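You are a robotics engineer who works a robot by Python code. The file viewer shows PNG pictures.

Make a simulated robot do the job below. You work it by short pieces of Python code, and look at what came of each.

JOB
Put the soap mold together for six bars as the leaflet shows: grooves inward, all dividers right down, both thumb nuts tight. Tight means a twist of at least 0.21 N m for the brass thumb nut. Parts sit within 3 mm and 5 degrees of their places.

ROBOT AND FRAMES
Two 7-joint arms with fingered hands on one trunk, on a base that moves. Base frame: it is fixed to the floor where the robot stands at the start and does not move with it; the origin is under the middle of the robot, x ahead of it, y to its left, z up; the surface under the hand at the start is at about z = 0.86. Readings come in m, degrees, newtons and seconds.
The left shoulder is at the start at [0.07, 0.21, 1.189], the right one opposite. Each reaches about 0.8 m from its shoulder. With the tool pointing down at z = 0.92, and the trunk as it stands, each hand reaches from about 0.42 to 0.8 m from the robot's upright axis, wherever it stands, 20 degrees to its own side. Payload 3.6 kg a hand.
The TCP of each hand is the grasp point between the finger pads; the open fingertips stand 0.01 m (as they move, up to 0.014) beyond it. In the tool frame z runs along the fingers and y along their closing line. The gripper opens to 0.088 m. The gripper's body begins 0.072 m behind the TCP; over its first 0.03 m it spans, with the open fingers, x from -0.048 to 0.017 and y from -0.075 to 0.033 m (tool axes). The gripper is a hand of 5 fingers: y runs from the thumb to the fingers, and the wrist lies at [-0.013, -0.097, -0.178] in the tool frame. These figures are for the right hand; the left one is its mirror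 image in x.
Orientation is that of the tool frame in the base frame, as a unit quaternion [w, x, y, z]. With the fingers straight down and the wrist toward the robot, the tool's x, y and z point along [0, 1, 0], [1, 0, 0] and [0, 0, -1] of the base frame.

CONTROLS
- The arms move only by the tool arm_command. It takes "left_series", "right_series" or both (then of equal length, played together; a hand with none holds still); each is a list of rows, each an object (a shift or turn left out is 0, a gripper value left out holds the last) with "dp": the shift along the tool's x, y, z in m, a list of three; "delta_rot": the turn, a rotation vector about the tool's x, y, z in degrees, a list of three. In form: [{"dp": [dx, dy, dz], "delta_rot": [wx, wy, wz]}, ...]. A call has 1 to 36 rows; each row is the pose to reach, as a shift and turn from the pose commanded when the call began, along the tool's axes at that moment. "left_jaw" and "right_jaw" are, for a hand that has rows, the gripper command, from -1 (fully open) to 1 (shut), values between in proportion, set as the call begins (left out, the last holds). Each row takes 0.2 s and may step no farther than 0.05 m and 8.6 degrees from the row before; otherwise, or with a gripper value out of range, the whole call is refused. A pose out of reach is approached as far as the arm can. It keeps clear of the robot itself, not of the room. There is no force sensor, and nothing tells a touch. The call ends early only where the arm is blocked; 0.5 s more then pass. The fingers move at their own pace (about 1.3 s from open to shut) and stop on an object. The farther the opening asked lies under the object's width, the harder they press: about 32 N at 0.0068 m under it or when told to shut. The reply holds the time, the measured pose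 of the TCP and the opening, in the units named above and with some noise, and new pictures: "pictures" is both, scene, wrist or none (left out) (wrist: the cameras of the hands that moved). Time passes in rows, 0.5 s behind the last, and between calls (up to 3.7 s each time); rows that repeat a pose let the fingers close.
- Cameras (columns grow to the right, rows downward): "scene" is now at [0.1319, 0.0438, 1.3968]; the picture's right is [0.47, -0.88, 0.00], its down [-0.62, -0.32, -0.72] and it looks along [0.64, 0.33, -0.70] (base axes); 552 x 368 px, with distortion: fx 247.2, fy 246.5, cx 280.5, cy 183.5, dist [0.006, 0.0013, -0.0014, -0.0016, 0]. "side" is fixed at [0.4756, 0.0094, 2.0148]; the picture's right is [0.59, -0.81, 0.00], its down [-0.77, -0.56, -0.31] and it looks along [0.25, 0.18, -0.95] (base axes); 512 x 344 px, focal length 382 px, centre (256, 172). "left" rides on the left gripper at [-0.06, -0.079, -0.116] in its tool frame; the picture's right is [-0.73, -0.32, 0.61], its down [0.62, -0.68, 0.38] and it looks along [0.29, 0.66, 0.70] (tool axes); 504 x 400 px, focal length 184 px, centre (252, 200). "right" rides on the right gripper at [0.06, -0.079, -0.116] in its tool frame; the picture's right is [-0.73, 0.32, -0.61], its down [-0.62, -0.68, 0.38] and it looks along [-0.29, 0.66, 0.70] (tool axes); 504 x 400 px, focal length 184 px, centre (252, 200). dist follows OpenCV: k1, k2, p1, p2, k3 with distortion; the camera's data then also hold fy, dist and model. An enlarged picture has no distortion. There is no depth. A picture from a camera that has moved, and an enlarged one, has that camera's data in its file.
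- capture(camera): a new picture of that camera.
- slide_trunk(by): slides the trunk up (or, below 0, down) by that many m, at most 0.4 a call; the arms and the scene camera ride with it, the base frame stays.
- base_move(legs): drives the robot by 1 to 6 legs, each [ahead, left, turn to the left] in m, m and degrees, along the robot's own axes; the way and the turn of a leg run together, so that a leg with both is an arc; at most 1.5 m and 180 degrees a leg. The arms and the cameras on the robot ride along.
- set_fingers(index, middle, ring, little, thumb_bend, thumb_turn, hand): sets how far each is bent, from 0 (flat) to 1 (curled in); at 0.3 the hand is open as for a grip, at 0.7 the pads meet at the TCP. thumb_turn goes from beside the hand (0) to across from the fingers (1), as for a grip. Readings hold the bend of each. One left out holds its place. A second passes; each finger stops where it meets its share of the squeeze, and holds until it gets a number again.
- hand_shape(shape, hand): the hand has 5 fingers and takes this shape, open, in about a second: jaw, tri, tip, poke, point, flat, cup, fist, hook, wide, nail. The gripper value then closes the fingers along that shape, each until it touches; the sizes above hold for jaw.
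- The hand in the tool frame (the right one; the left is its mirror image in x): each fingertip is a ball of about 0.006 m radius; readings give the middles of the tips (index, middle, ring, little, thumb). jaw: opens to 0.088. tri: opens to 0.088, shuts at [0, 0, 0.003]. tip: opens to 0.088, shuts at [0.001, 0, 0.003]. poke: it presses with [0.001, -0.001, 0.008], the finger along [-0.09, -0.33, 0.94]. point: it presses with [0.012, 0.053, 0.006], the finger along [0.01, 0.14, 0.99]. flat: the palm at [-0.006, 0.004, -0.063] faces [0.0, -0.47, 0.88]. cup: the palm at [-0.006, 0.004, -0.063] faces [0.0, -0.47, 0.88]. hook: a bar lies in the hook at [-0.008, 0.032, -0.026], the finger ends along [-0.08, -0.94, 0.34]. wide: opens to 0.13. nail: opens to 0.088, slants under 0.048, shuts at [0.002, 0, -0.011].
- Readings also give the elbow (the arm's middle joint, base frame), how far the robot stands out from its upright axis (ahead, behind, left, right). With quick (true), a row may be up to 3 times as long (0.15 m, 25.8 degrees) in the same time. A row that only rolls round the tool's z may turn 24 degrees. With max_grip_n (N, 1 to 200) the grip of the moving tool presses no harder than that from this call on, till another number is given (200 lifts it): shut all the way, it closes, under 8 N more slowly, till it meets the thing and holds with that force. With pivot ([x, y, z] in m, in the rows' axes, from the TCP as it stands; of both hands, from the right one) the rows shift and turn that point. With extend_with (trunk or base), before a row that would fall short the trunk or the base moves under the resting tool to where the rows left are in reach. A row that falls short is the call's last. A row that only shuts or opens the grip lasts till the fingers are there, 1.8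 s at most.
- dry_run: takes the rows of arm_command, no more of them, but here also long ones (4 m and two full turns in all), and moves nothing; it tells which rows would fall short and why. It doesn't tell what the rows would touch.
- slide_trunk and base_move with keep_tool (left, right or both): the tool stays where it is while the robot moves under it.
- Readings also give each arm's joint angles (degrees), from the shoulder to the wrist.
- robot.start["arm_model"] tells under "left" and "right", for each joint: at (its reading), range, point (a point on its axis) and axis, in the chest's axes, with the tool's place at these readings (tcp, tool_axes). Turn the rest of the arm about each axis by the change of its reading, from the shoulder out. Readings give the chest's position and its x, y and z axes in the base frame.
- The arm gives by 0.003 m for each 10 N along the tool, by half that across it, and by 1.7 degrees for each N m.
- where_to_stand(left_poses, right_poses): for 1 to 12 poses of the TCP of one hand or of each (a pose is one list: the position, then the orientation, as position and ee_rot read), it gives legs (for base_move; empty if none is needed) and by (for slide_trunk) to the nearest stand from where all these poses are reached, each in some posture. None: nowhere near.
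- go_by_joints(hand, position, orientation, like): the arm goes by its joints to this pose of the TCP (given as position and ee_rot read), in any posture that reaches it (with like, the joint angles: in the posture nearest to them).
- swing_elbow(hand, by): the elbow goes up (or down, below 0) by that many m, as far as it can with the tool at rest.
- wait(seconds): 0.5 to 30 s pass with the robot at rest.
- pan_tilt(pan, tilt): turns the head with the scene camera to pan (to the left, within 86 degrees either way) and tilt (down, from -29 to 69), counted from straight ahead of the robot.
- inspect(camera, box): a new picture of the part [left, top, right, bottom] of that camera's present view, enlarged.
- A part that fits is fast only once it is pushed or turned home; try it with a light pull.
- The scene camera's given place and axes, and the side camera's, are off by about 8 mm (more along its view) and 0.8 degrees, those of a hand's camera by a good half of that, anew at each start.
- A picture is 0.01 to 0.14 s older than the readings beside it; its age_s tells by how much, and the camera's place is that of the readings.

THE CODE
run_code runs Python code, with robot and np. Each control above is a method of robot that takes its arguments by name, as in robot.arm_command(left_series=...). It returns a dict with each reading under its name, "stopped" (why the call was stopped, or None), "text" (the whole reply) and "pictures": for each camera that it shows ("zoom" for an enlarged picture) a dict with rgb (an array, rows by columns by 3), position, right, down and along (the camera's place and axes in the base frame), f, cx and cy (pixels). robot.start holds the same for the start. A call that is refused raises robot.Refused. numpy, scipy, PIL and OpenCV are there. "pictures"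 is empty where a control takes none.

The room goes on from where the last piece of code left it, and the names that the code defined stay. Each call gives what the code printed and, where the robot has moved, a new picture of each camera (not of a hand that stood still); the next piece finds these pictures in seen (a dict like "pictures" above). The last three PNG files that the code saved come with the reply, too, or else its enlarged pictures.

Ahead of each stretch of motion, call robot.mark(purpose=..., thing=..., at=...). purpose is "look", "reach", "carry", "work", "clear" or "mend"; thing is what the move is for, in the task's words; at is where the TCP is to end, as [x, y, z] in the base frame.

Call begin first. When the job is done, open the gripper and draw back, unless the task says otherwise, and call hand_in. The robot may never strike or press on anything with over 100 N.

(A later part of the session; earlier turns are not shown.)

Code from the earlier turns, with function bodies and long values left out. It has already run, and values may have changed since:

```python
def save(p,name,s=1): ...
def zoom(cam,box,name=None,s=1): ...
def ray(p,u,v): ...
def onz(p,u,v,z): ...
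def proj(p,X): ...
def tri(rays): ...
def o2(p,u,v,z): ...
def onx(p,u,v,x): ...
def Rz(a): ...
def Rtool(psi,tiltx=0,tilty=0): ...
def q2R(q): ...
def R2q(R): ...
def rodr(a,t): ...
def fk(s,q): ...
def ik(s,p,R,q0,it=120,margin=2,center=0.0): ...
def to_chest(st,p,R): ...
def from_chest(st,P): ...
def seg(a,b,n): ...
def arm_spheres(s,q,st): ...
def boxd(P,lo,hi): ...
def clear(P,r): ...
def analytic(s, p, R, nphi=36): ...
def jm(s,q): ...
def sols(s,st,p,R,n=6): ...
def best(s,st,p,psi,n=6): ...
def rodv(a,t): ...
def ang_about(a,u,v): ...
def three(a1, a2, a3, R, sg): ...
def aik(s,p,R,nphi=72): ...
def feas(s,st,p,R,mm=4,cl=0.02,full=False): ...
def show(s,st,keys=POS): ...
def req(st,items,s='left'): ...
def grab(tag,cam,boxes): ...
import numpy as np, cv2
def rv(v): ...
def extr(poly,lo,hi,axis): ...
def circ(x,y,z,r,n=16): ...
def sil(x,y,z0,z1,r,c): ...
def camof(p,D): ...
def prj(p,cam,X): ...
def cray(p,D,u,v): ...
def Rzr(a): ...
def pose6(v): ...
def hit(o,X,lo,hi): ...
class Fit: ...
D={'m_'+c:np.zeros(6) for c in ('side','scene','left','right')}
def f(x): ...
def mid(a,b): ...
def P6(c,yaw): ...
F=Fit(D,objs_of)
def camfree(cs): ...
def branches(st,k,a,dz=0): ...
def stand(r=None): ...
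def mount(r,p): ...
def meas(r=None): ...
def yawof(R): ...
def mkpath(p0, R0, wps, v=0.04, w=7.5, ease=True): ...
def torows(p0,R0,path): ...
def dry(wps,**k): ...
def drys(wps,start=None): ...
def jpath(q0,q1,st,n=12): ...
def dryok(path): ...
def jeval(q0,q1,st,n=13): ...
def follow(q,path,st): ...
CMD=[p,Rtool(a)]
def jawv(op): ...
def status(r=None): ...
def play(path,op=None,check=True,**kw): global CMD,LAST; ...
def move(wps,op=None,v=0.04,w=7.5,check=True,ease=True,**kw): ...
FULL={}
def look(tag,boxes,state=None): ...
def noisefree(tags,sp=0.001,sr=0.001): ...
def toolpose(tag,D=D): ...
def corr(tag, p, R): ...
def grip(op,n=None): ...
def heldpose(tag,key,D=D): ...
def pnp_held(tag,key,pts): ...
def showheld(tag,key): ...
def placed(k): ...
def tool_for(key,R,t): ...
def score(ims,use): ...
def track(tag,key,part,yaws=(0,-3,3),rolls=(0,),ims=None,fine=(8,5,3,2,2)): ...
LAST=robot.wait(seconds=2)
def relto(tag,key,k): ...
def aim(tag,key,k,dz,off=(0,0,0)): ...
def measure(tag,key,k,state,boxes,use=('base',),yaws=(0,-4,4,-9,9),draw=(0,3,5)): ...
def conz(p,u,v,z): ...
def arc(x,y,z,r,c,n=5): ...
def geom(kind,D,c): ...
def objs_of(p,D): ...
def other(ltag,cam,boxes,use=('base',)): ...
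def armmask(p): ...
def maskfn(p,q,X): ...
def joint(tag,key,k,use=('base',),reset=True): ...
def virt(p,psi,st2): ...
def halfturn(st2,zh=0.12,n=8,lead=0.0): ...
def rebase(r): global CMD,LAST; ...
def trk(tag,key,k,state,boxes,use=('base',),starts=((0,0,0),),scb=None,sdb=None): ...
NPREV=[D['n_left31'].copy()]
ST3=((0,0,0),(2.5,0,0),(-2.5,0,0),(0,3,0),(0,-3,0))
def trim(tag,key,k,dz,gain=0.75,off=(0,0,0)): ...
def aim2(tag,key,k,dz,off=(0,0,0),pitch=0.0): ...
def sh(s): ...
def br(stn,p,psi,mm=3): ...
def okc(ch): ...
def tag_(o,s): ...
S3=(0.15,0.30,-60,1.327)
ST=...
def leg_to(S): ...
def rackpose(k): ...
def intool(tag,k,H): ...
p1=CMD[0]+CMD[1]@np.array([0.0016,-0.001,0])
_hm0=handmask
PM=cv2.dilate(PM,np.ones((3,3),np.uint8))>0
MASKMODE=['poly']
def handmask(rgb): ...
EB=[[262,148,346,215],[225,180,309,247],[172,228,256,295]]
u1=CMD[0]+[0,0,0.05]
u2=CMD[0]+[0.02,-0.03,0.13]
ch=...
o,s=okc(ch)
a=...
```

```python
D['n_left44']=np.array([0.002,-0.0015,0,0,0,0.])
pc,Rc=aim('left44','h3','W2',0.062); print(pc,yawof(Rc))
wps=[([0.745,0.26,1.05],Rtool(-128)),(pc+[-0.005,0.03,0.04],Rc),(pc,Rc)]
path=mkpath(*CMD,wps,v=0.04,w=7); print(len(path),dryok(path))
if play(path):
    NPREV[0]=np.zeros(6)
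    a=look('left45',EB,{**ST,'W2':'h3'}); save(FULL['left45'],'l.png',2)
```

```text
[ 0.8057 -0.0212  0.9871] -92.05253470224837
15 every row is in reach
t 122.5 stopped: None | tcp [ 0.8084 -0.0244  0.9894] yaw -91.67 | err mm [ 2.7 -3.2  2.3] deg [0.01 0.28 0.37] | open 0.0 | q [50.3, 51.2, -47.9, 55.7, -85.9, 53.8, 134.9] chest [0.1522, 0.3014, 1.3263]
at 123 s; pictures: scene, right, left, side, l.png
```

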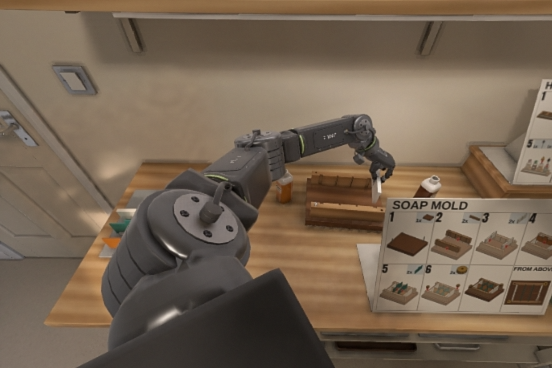

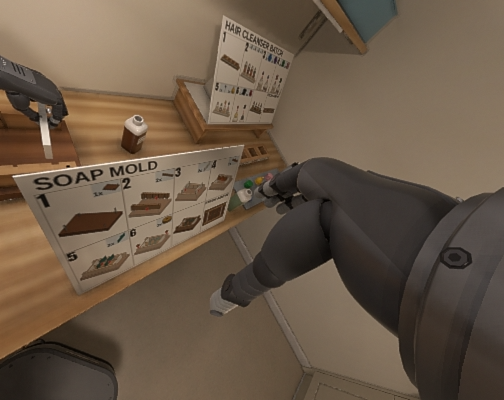

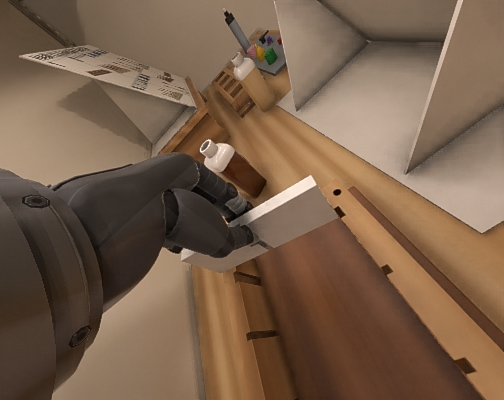

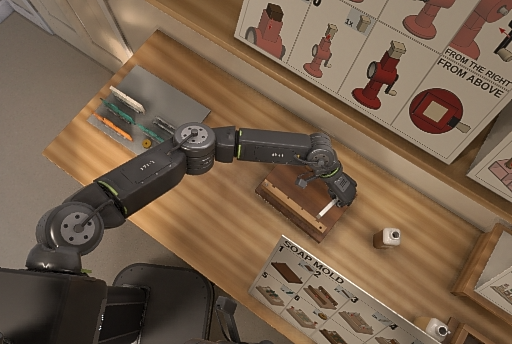

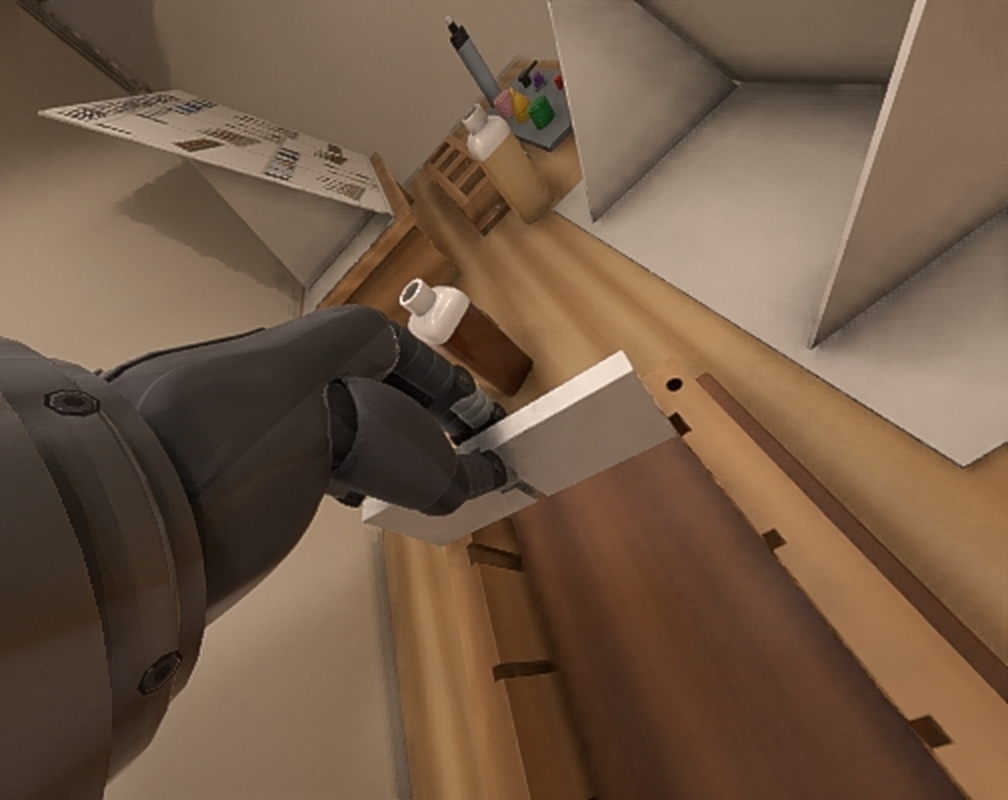

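```python
EM=[[280,160,364,227],[225,180,309,247],[172,228,256,295],[320,185,420,290],[215,255,305,350],[400,290,504,400]]
SDE=[[290,175,365,225],[270,200,350,254]]; SCE=[[330,160,422,221]]
MU=('base','R1','R2')
a,e,b,z=trk('left45','h3','W2',ST,EM,use=MU,starts=((0,0,0),(3,0,0),(6,0,0),(-3,0,0),(3,3,0),(3,-3,0)),scb=SCE,sdb=SDE)
F.draw(FULL['left45'],'a.png'); F.draw(a[0],'b.png'); F.draw(z[0],'c.png')
```

```text
h3 in tool mm [ 2.83 -5.41 32.06] deg [ 5.11 -3.15 -8.69] | world [ 0.8124 -0.0206  0.9588] yaw -10.41 up [-0.03   -0.0328  0.999 ]
[('scene_left45', 426, 0.23)]
[('left45', 410, 0.23), ('left45', 195, 0.14), ('left45', 242, 0.47), ('left45', 455, 0.4), ('left45', 390, 0.33), ('left45', 269, 0.46), ('scene_left45', 531, 0.22), ('side_left45', 300, 0.27), ('side_left45', 459, 0.17)]
view [ 2.069   0.3324 -0.0993] [ 0.0331 -0.0198  0.1036] sd [0.15   0.1453 0.0926]
part vs place mm [ 3.98 -1.26 65.18] deg [ 2.08 -1.54 -6.52] | ends [array([ 4.4 ,  5.8 , 63.64]), array([ 3.56, -8.33, 66.72])]
at 123 s; pictures: a.png, b.png, c.png
```

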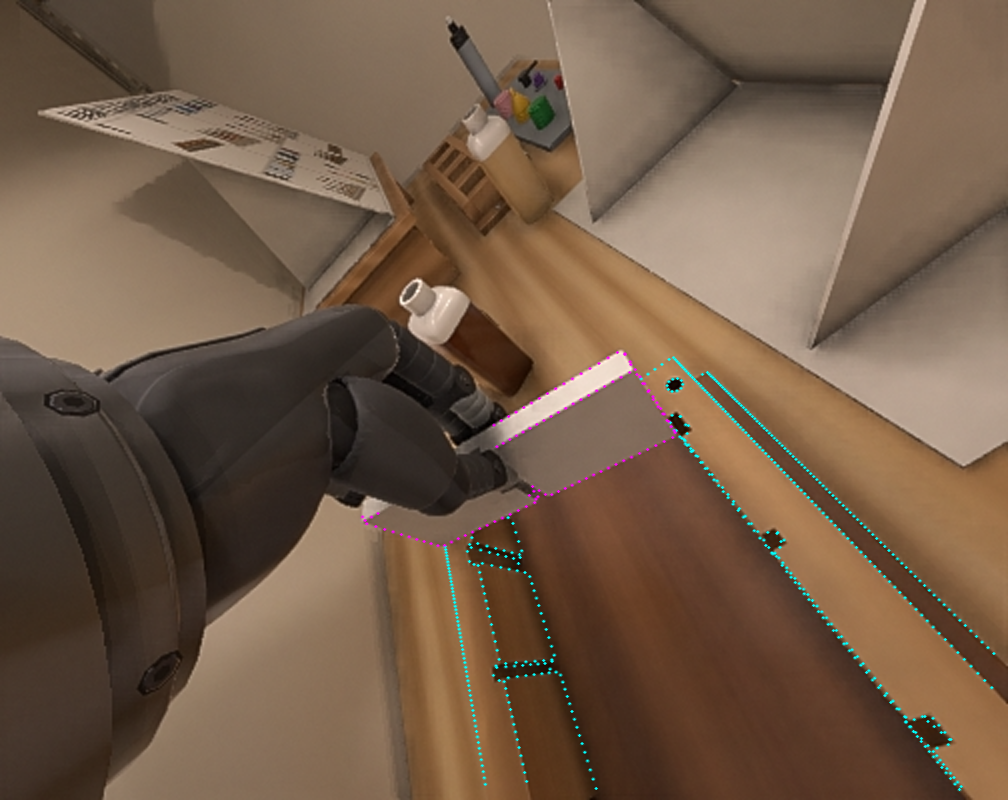

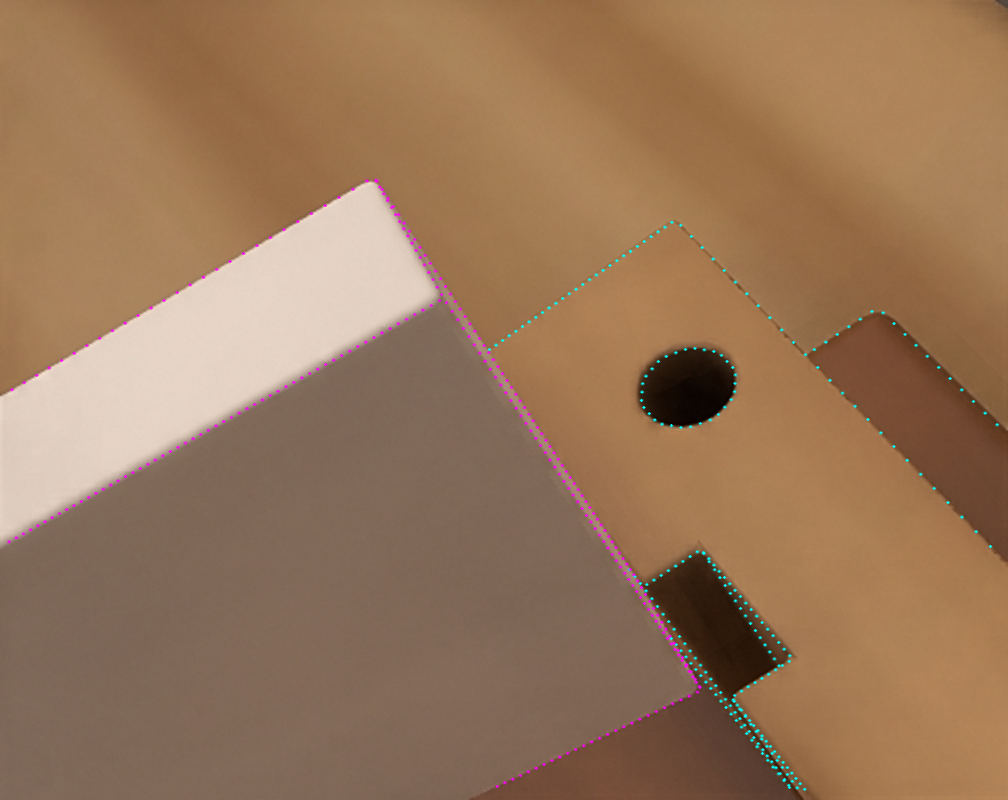

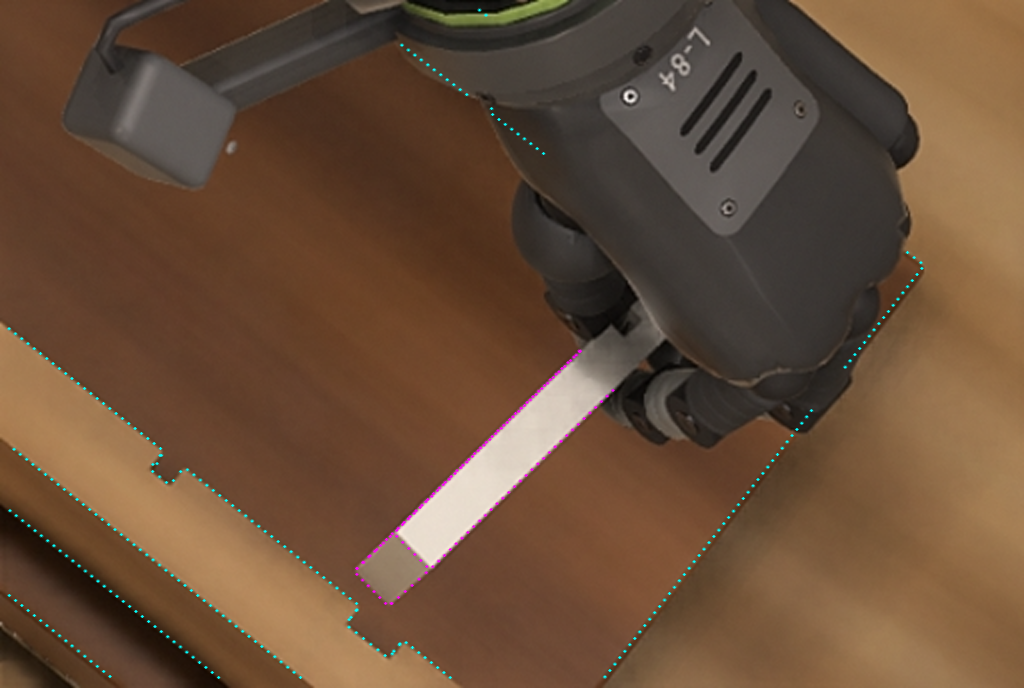

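```python
print(LAST['left_fingertips'],LAST['left_bend'])
pc,Rc=aim2('left45','h3','W2',0.054); print(pc-CMD[0],yawof(Rc))
if move([(pc,Rc)],v=0.006,w=3):
    print(LAST['left_fingertips'])
    a,e,b,z=trk('left46','h3','W2',ST,EM,use=MU,starts=((0,0,0),(3,0,0),(-3,0,0),(0,3,0),(0,-3,0),(0,-6,0)),scb=SCE,sdb=SDE)
    F.draw(a[2],'a.png'); F.draw(a[0],'b.png'); F.draw(z[0],'c.png')
```

```text
[[-0.0071, 0.0034, 0.0033], [0.0066, 0.0068, 0.0033], [0.0211, -0.0039, -0.056], [0.0314, -0.0054, -0.0587], [0.0009, -0.0071, 0.0031]] [0.71, 0.7, 1.0, 1.0, 0.69, 1.0]
[-0.0026  0.0025 -0.011 ] -85.41737640667971
t 123.9 stopped: None | tcp [ 0.8067 -0.0226  0.9767] yaw -85.02 | err mm [ 3.6 -4.   0.7] deg [-0.19  0.17  0.38] | open 0.0 | q [46.2, 52.8, -47.4, 59.4, -86.3, 47.2, 142.2] chest [0.1521, 0.3016, 1.3263]
[[-0.0071, 0.0034, 0.0033], [0.0066, 0.0068, 0.0033], [0.0211, -0.0039, -0.056], [0.0314, -0.0054, -0.0587], [0.0009, -0.0071, 0.0031]]
h3 in tool mm [ 1.92 -5.46 32.15] deg [ 4.99 -2.37 -7.1 ] | world [ 0.8088 -0.0204  0.9432] yaw -2.29 up [0.0161 0.0062 0.9999]
[('scene_left46', 405, 0.25)]
[('left46', 317, 0.26), ('left46', 199, 0.15), ('left46', 281, 0.54), ('left46', 265, 0.29), ('left46', 375, 0.46), ('left46', 129, 0.18), ('scene_left46', 524, 0.23), ('side_left46', 322, 0.27), ('side_left46', 464, 0.18)]
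view [ 2.5478 -0.9091 -2.2315] [-0.0033 -0.163   0.0767] sd [0.1184 0.1497 0.0943]
part vs place mm [-1.06 -0.97 51.48] deg [-0.44  0.74  1.69] | ends [array([-1.02, -2.8 , 52.29]), array([-1.09,  0.85, 50.68])]
at 124 s; pictures: scene, left, side, a.png, b.png, c.png
```

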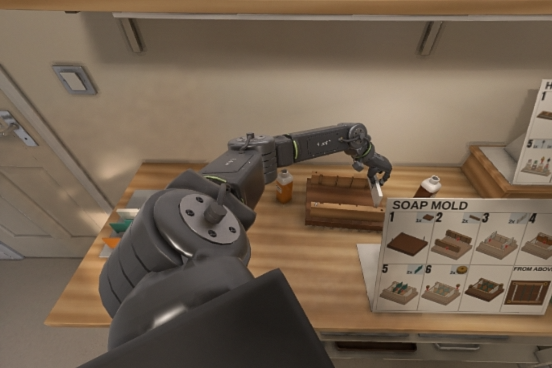

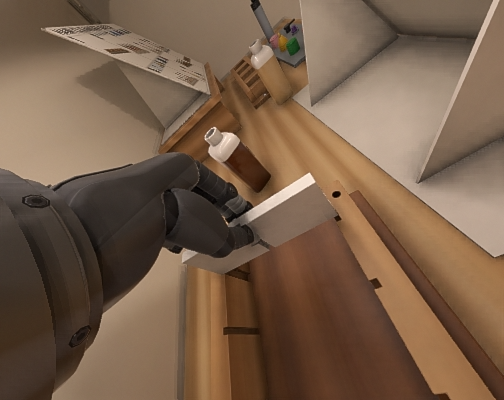

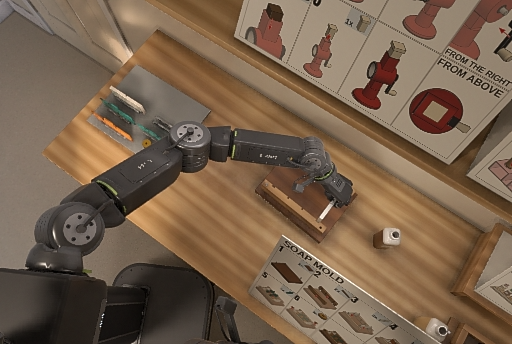

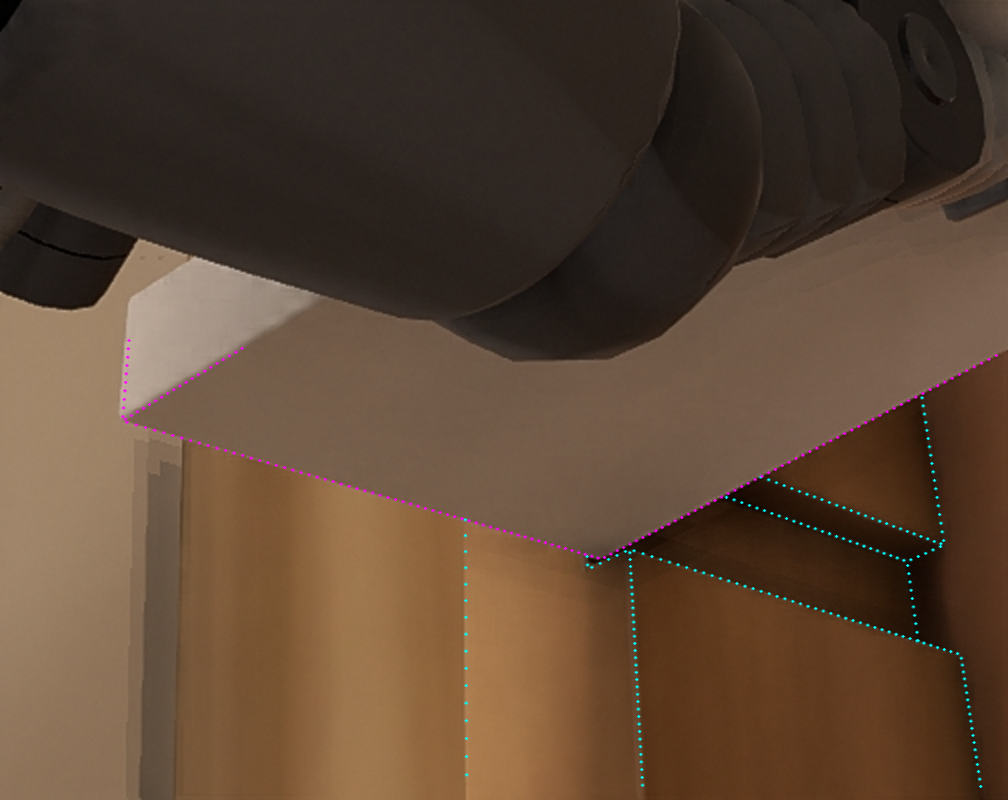

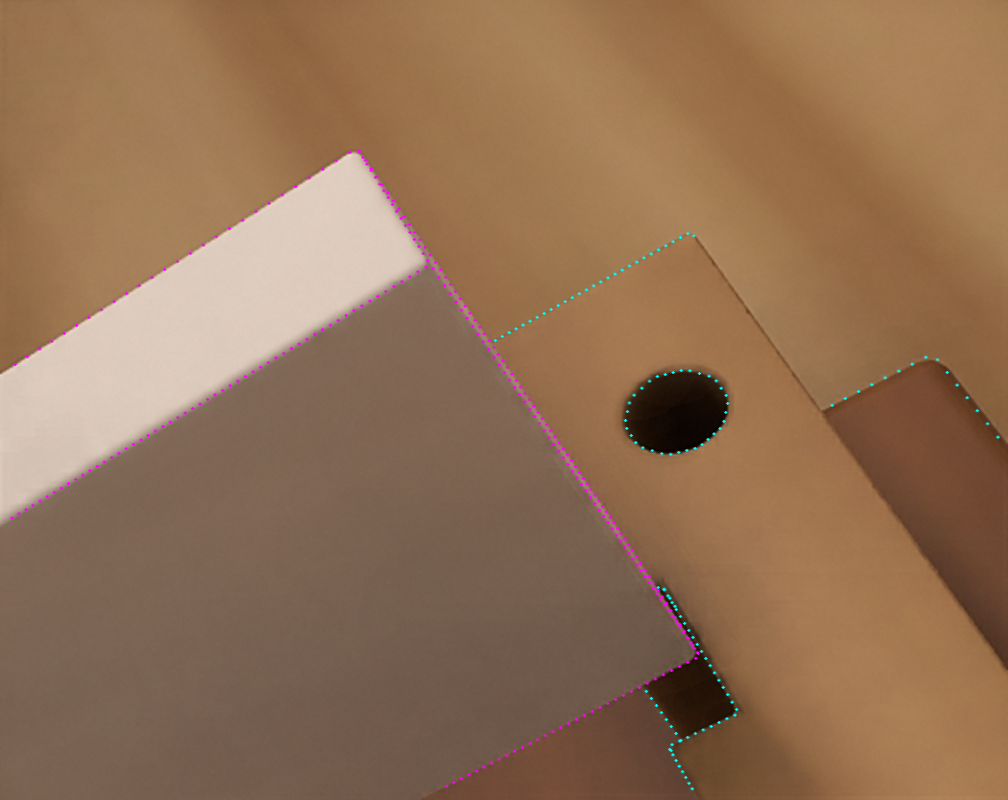

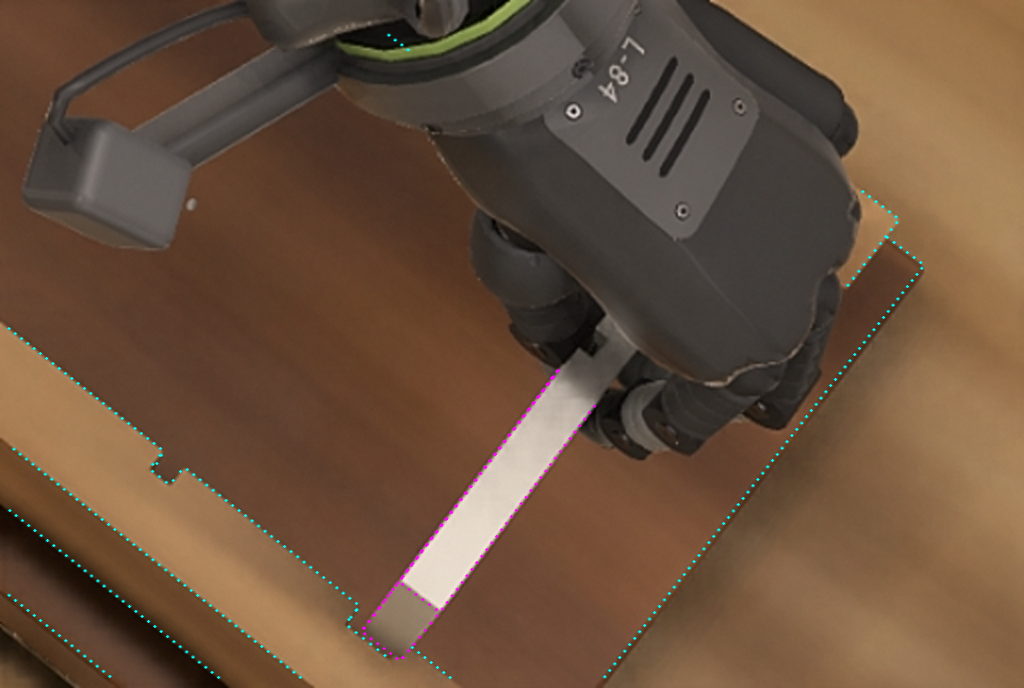

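```python
pc,Rc=aim2('left46','h3','W2',0.0512,pitch=0.7,off=(-0.0002,-0.0001,0)); print(pc-CMD[0],yawof(Rc))
if move([(pc,Rc)],v=0.004,w=1.2):
    print(LAST['left_fingertips'])
    a,e,b,z=trk('left47','h3','W2',ST,EM,use=MU,starts=ST3,scb=SCE,sdb=SDE)
    F.draw(a[2],'a.png'); F.draw(a[0],'b.png')
```

```text
[ 0.0008  0.0006 -0.0003] -87.11818815485752
t 124.9 stopped: None | tcp [ 0.8065 -0.022   0.9776] yaw -86.76 | err mm [ 2.6 -3.9  1.9] deg [-0.1   0.31  0.34] | open 0.0 | q [46.9, 52.2, -47.3, 57.8, -85.4, 49.0, 139.4] chest [0.1522, 0.3016, 1.3263]
[[-0.0071, 0.0034, 0.0033], [0.007, 0.0053, 0.0024], [0.0211, -0.0039, -0.056], [0.0314, -0.0054, -0.0587], [0.0002, -0.0068, 0.0023]]
h3 in tool mm [ 1.76 -5.5  32.1 ] deg [ 4.87 -2.24 -6.61] | world [ 0.8073 -0.0185  0.9435] yaw -3.39 up [ 0.0219 -0.0031  0.9998]
[('scene_left47', 399, 0.23)]
[('left47', 336, 0.32), ('left47', 199, 0.14), ('left47', 277, 0.56), ('left47', 280, 0.37), ('left47', 374, 0.44), ('left47', 151, 0.22), ('scene_left47', 518, 0.22), ('side_left47', 330, 0.29), ('side_left47', 467, 0.17)]
view [ 1.5455  0.3476 -1.0574] [ 0.0275 -0.2077  0.2208] sd [0.1211 0.147  0.0915]
part vs place mm [-0.71  0.78 51.14] deg [0.06 0.97 0.5 ] | ends [array([-0.7 ,  0.24, 52.19]), array([-0.73,  1.33, 50.09])]
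at 125 s; pictures: scene, side, a.png, b.png
```

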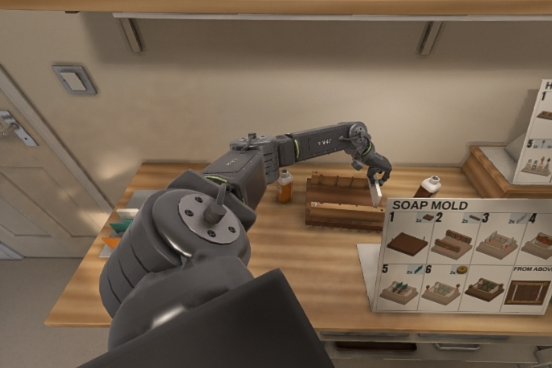

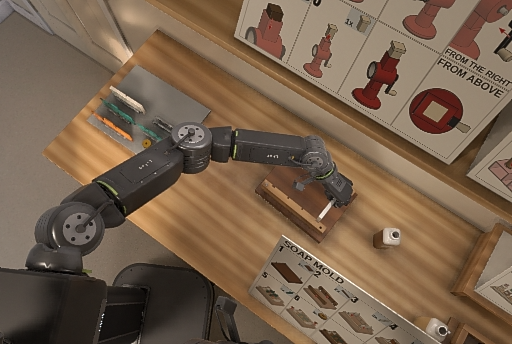

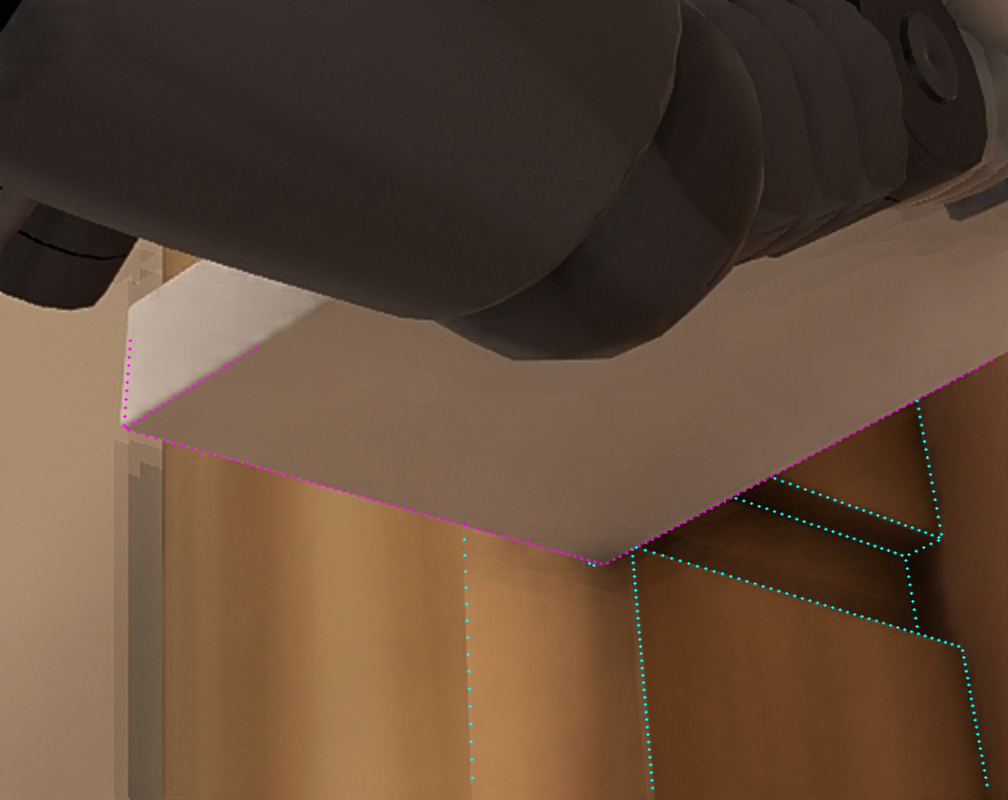

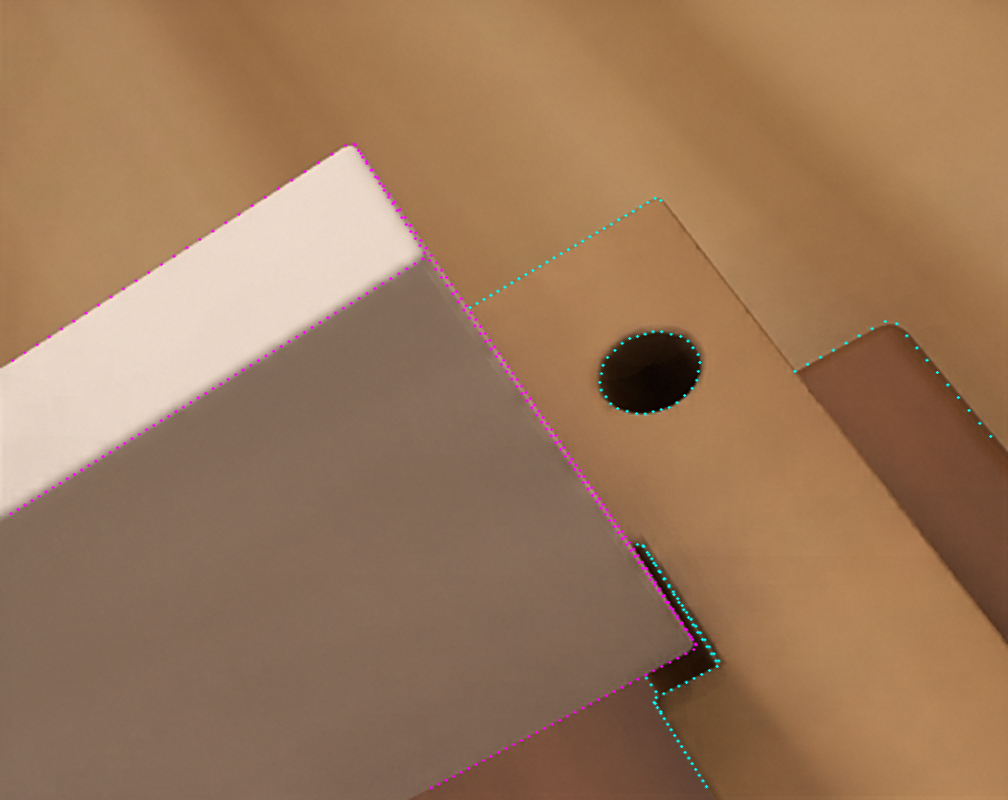

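```python
pc,Rc=aim2('left47','h3','W2',0.0511,pitch=0.6,off=(-0.0002,0.0001,0)); print(pc-CMD[0],yawof(Rc))
if play([(pc,Rc),(pc-[0,0,0.0015],Rc),(pc-[0,0,0.0035],Rc),(pc-[0,0,0.0055],Rc)]):
    print(LAST['left_fingertips'])
    a,e,b,z=trk('left48','h3','W2',ST,EM,use=MU,starts=ST3,scb=SCE,sdb=SDE)
    F.draw(a[2],'a.png'); F.draw(a[0],'b.png')
```

```text
[ 0.0002 -0.0007 -0.    ] -87.6476973482871
t 125.9 stopped: None | tcp [ 0.8078 -0.0222  0.9712] yaw -87.23 | err mm [ 3.7 -3.4  1. ] deg [-0.01  0.42  0.39] | open 0.0 | q [46.9, 51.4, -47.2, 56.4, -85.2, 49.0, 137.7] chest [0.1522, 0.3016, 1.3263]
[[-0.0071, 0.0034, 0.0033], [0.007, 0.0053, 0.0024], [0.0211, -0.0039, -0.056], [0.0314, -0.0054, -0.0587], [0.0002, -0.0068, 0.0023]]
h3 in tool mm [ 1.73 -5.42 32.12] deg [ 4.71 -2.5  -6.22] | world [ 0.809  -0.0198  0.9386] yaw -3.48 up [ 0.0115 -0.0008  0.9999]
[('scene_left48', 398, 0.24)]
[('left48', 331, 0.39), ('left48', 203, 0.16), ('left48', 275, 0.51), ('left48', 268, 0.33), ('left48', 367, 0.46), ('left48', 140, 0.22), ('scene_left48', 516, 0.23), ('side_left48', 332, 0.27), ('side_left48', 467, 0.18)]
view [ 1.881   0.2834 -1.6154] [ 0.0463 -0.1791  0.2203] sd [0.1203 0.1461 0.0875]
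part vs place mm [ 0.58 -0.02 46.49] deg [-0.03  0.37  0.39] | ends [array([ 0.58, -0.45, 46.88]), array([ 0.58,  0.4 , 46.09])]
at 126 s; pictures: scene, left, side, a.png, b.png
```

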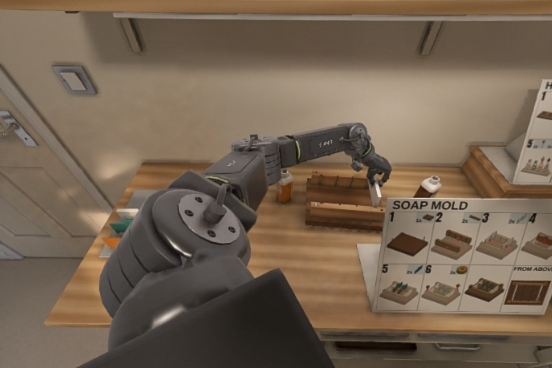

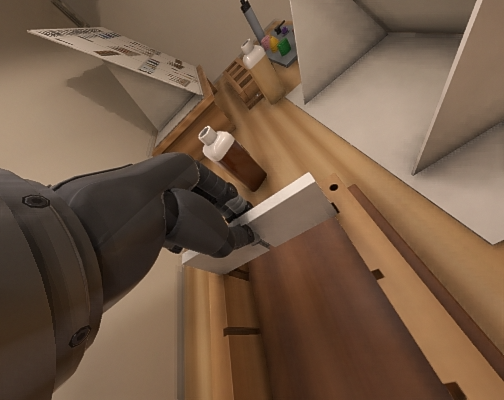

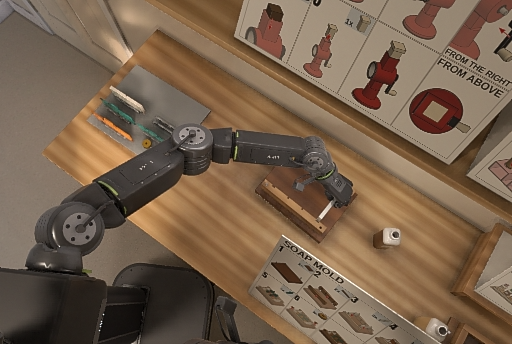

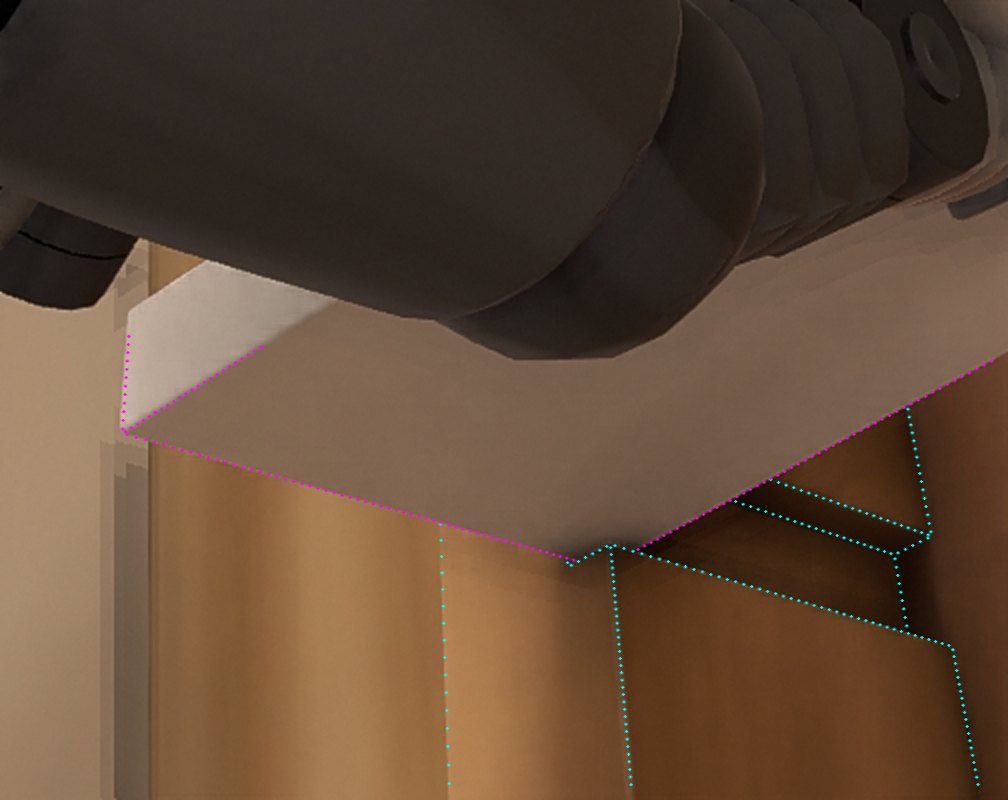

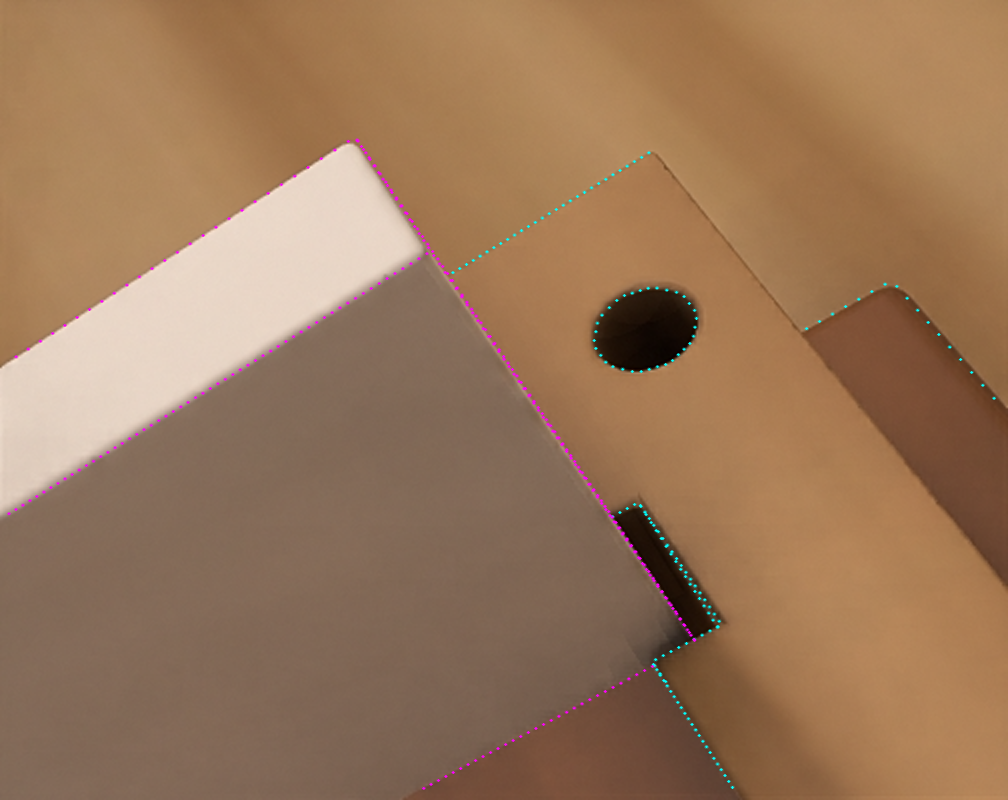

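```python
pc,Rc=aim2('left48','h3','W2',-0.001,pitch=0.0,off=(0,0,0)); print(pc-CMD[0],yawof(Rc))
if move([(pc,Rc)],v=0.008):
    print(LAST['left_fingertips'])
    EM2=[[280,160,364,227],[225,180,309,247],[172,228,256,295],[290,100,390,190],[150,255,270,370],[330,170,470,290]]
    a,e,b,z=trk('left49','h3','W2',ST,EM2,use=MU,starts=ST3,scb=SCE,sdb=SDE)
    F.draw(a[2],'a.png'); F.draw(a[0],'b.png')
```

```text
[-0.0008  0.0001 -0.0475] -88.06942594034261
t 127.7 stopped: None | tcp [ 0.8069 -0.0215  0.9249] yaw -87.71 | err mm [ 3.6 -2.8  2.2] deg [-0.02  0.2   0.35] | open 0.0 | q [45.3, 45.8, -46.2, 46.7, -82.6, 46.7, 128.1] chest [0.1528, 0.3019, 1.325]
[[-0.0071, 0.0034, 0.0033], [0.007, 0.0053, 0.0024], [0.0211, -0.0039, -0.056], [0.0314, -0.0054, -0.0587], [0.0002, -0.0068, 0.0023]]
h3 in tool mm [ 1.96 -5.51 31.87] deg [ 4.76 -2.91 -5.42] | world [ 0.8086 -0.0195  0.893 ] yaw -3.27 up [-0.0035 -0.0019  1.    ]
[('scene_left49', 337, 0.32)]
[('left49', 235, 0.24), ('left49', 199, 0.16), ('left49', 206, 0.57), ('left49', 143, 0.44), ('left49', 385, 0.36), ('left49', 103, 0.48), ('scene_left49', 410, 0.28), ('side_left49', 370, 0.3), ('side_left49', 441, 0.18)]
view [ 1.8781  0.5621 -0.6953] [ 0.1011 -0.0985  0.1691] sd [0.1356 0.132  0.0936]
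part vs place mm [ 0.3  -0.24  0.05] deg [ 0.04 -0.34  0.55] | ends [array([ 0.3 , -0.83, -0.31]), array([0.3 , 0.35, 0.42])]
at 128 s; pictures: scene, left, side, a.png, b.png
```

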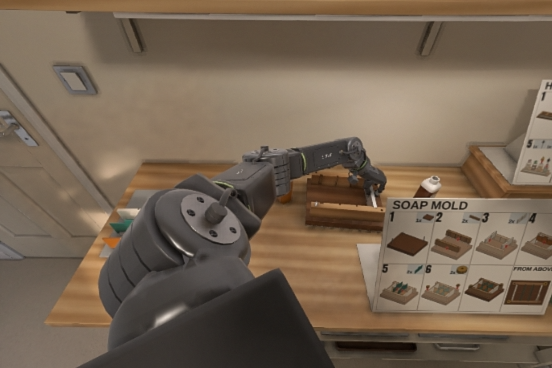

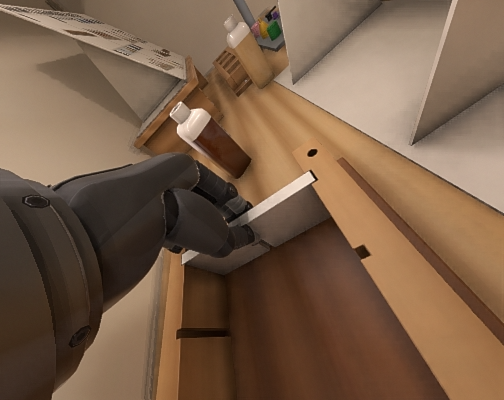

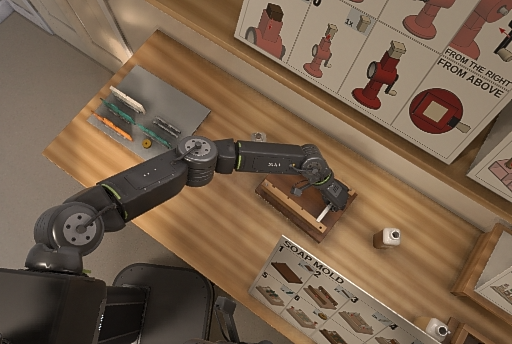

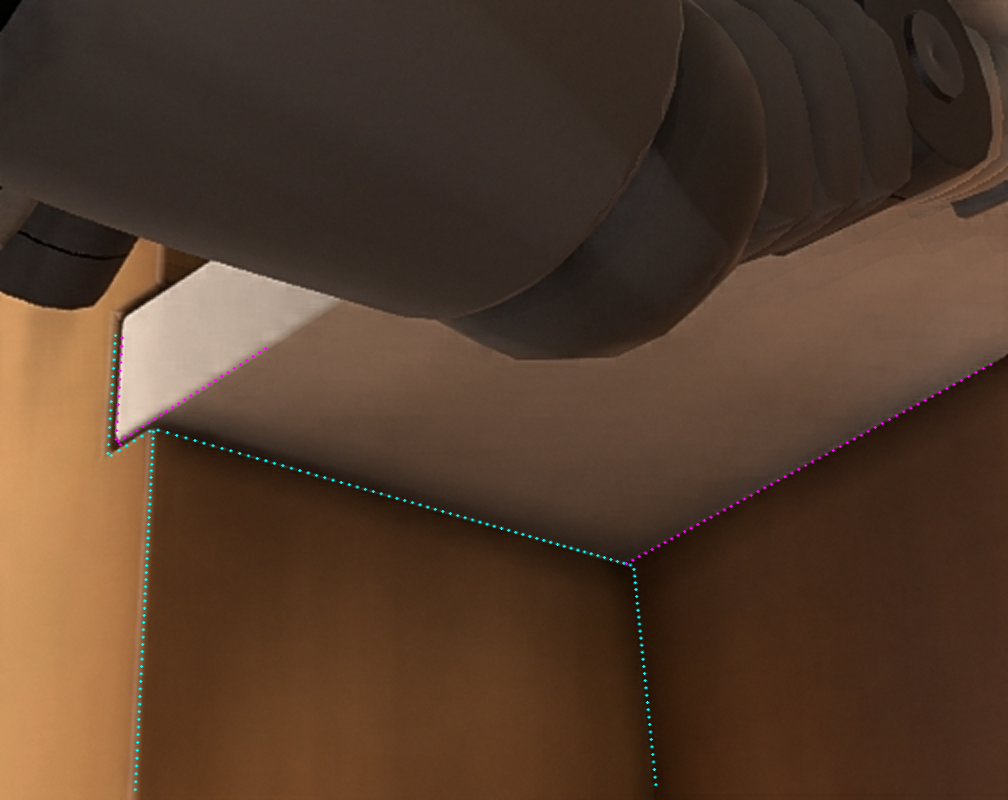

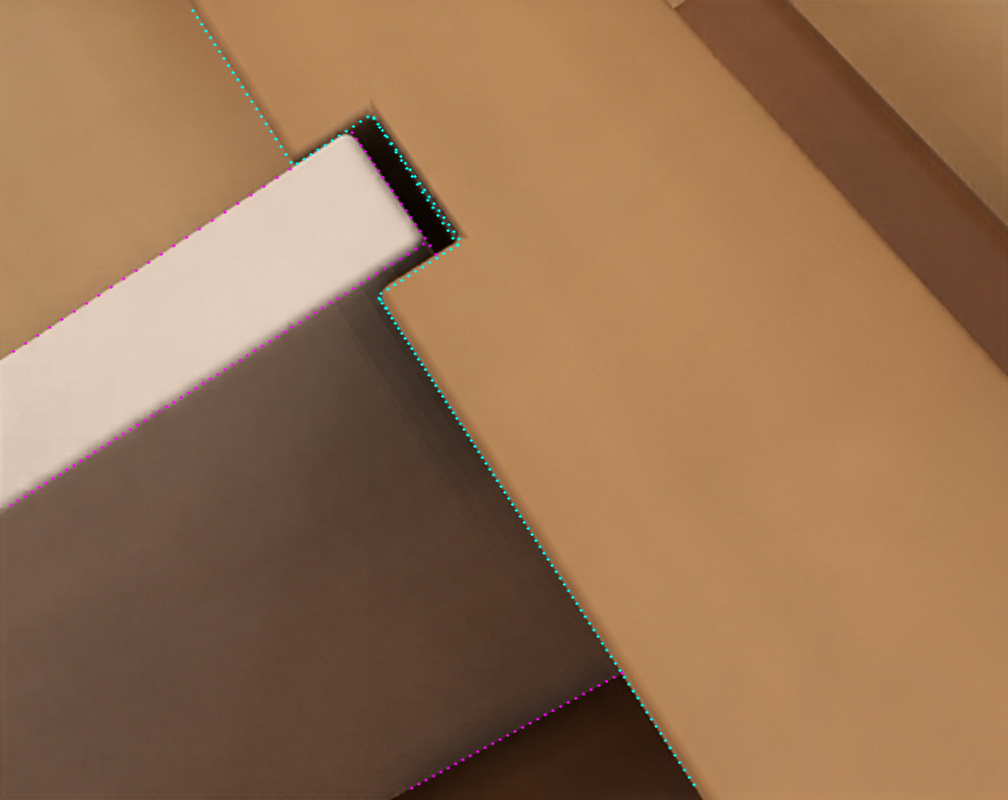

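```python
CMD[0]=CMD[0]+np.array([0.003,-0.0035,0.001]); st=stand()
p0,R0=CMD
wps=[(p0+[0,0,0.05],R0),([0.795,0.04,1.03],Rtool(-85)),([0.745,0.38,1.06],Rtool(-58)),([0.724,0.69,0.99],Rtool(0)),([0.7245,0.7091,0.96],Rtool(2.45))]
path=mkpath(p0,R0,wps,v=0.045,w=7.5); print(len(path))
rest=[([0.7245,0.7091,0.904],Rtool(2.45)),([0.7245,0.7091,0.98],Rtool(2.45)),([0.74,0.40,1.06],Rtool(-60)),([0.817,0.141,1.03],Rtool(-93.6)),([0.817,0.141,0.925],Rtool(-93.6))]
o,s=okc(path+rest); print(s)
if o:
    robot.mark(purpose='clear',thing='white end wall',at=(p0+[0,0,0.05]).tolist())
    play([(p0+[0,0,0.0005],R0),(p0+[0,0,0.001],R0)],op=0.028,check=False)
    ST['W2']='mold'
    robot.mark(purpose='reach',thing='second white end wall',at=[0.7245,0.7091,0.904])
    path=mkpath(*CMD,wps,v=0.045,w=7.5)
    play(path)
    MASKMODE[0]='auto'
    a=look('left50',[],ST); save(FULL['left50'],'l.png',2)
```

```text
21
every row is in reach
t 129.6 stopped: None | tcp [ 0.8065 -0.0213  0.9244] yaw -87.71 | err mm [ 0.2  0.9 -0.3] deg [0.1  0.2  0.34] | open 0.0274 | q [45.0, 46.3, -46.3, 47.7, -82.8, 46.5, 128.7] chest [0.1519, 0.3004, 1.3252]
t 135.1 stopped: None | tcp [0.7226 0.7088 0.9592] yaw 2.84 | err mm [-1.9 -0.3 -0.8] deg [-0.01  0.32  0.39] | open 0.0275 | q [80.3, 143.0, -133.0, 83.2, -35.6, 8.5, 138.2] chest [0.151, 0.3036, 1.3231]
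at 135 s; pictures: scene, left, side, l.png
```

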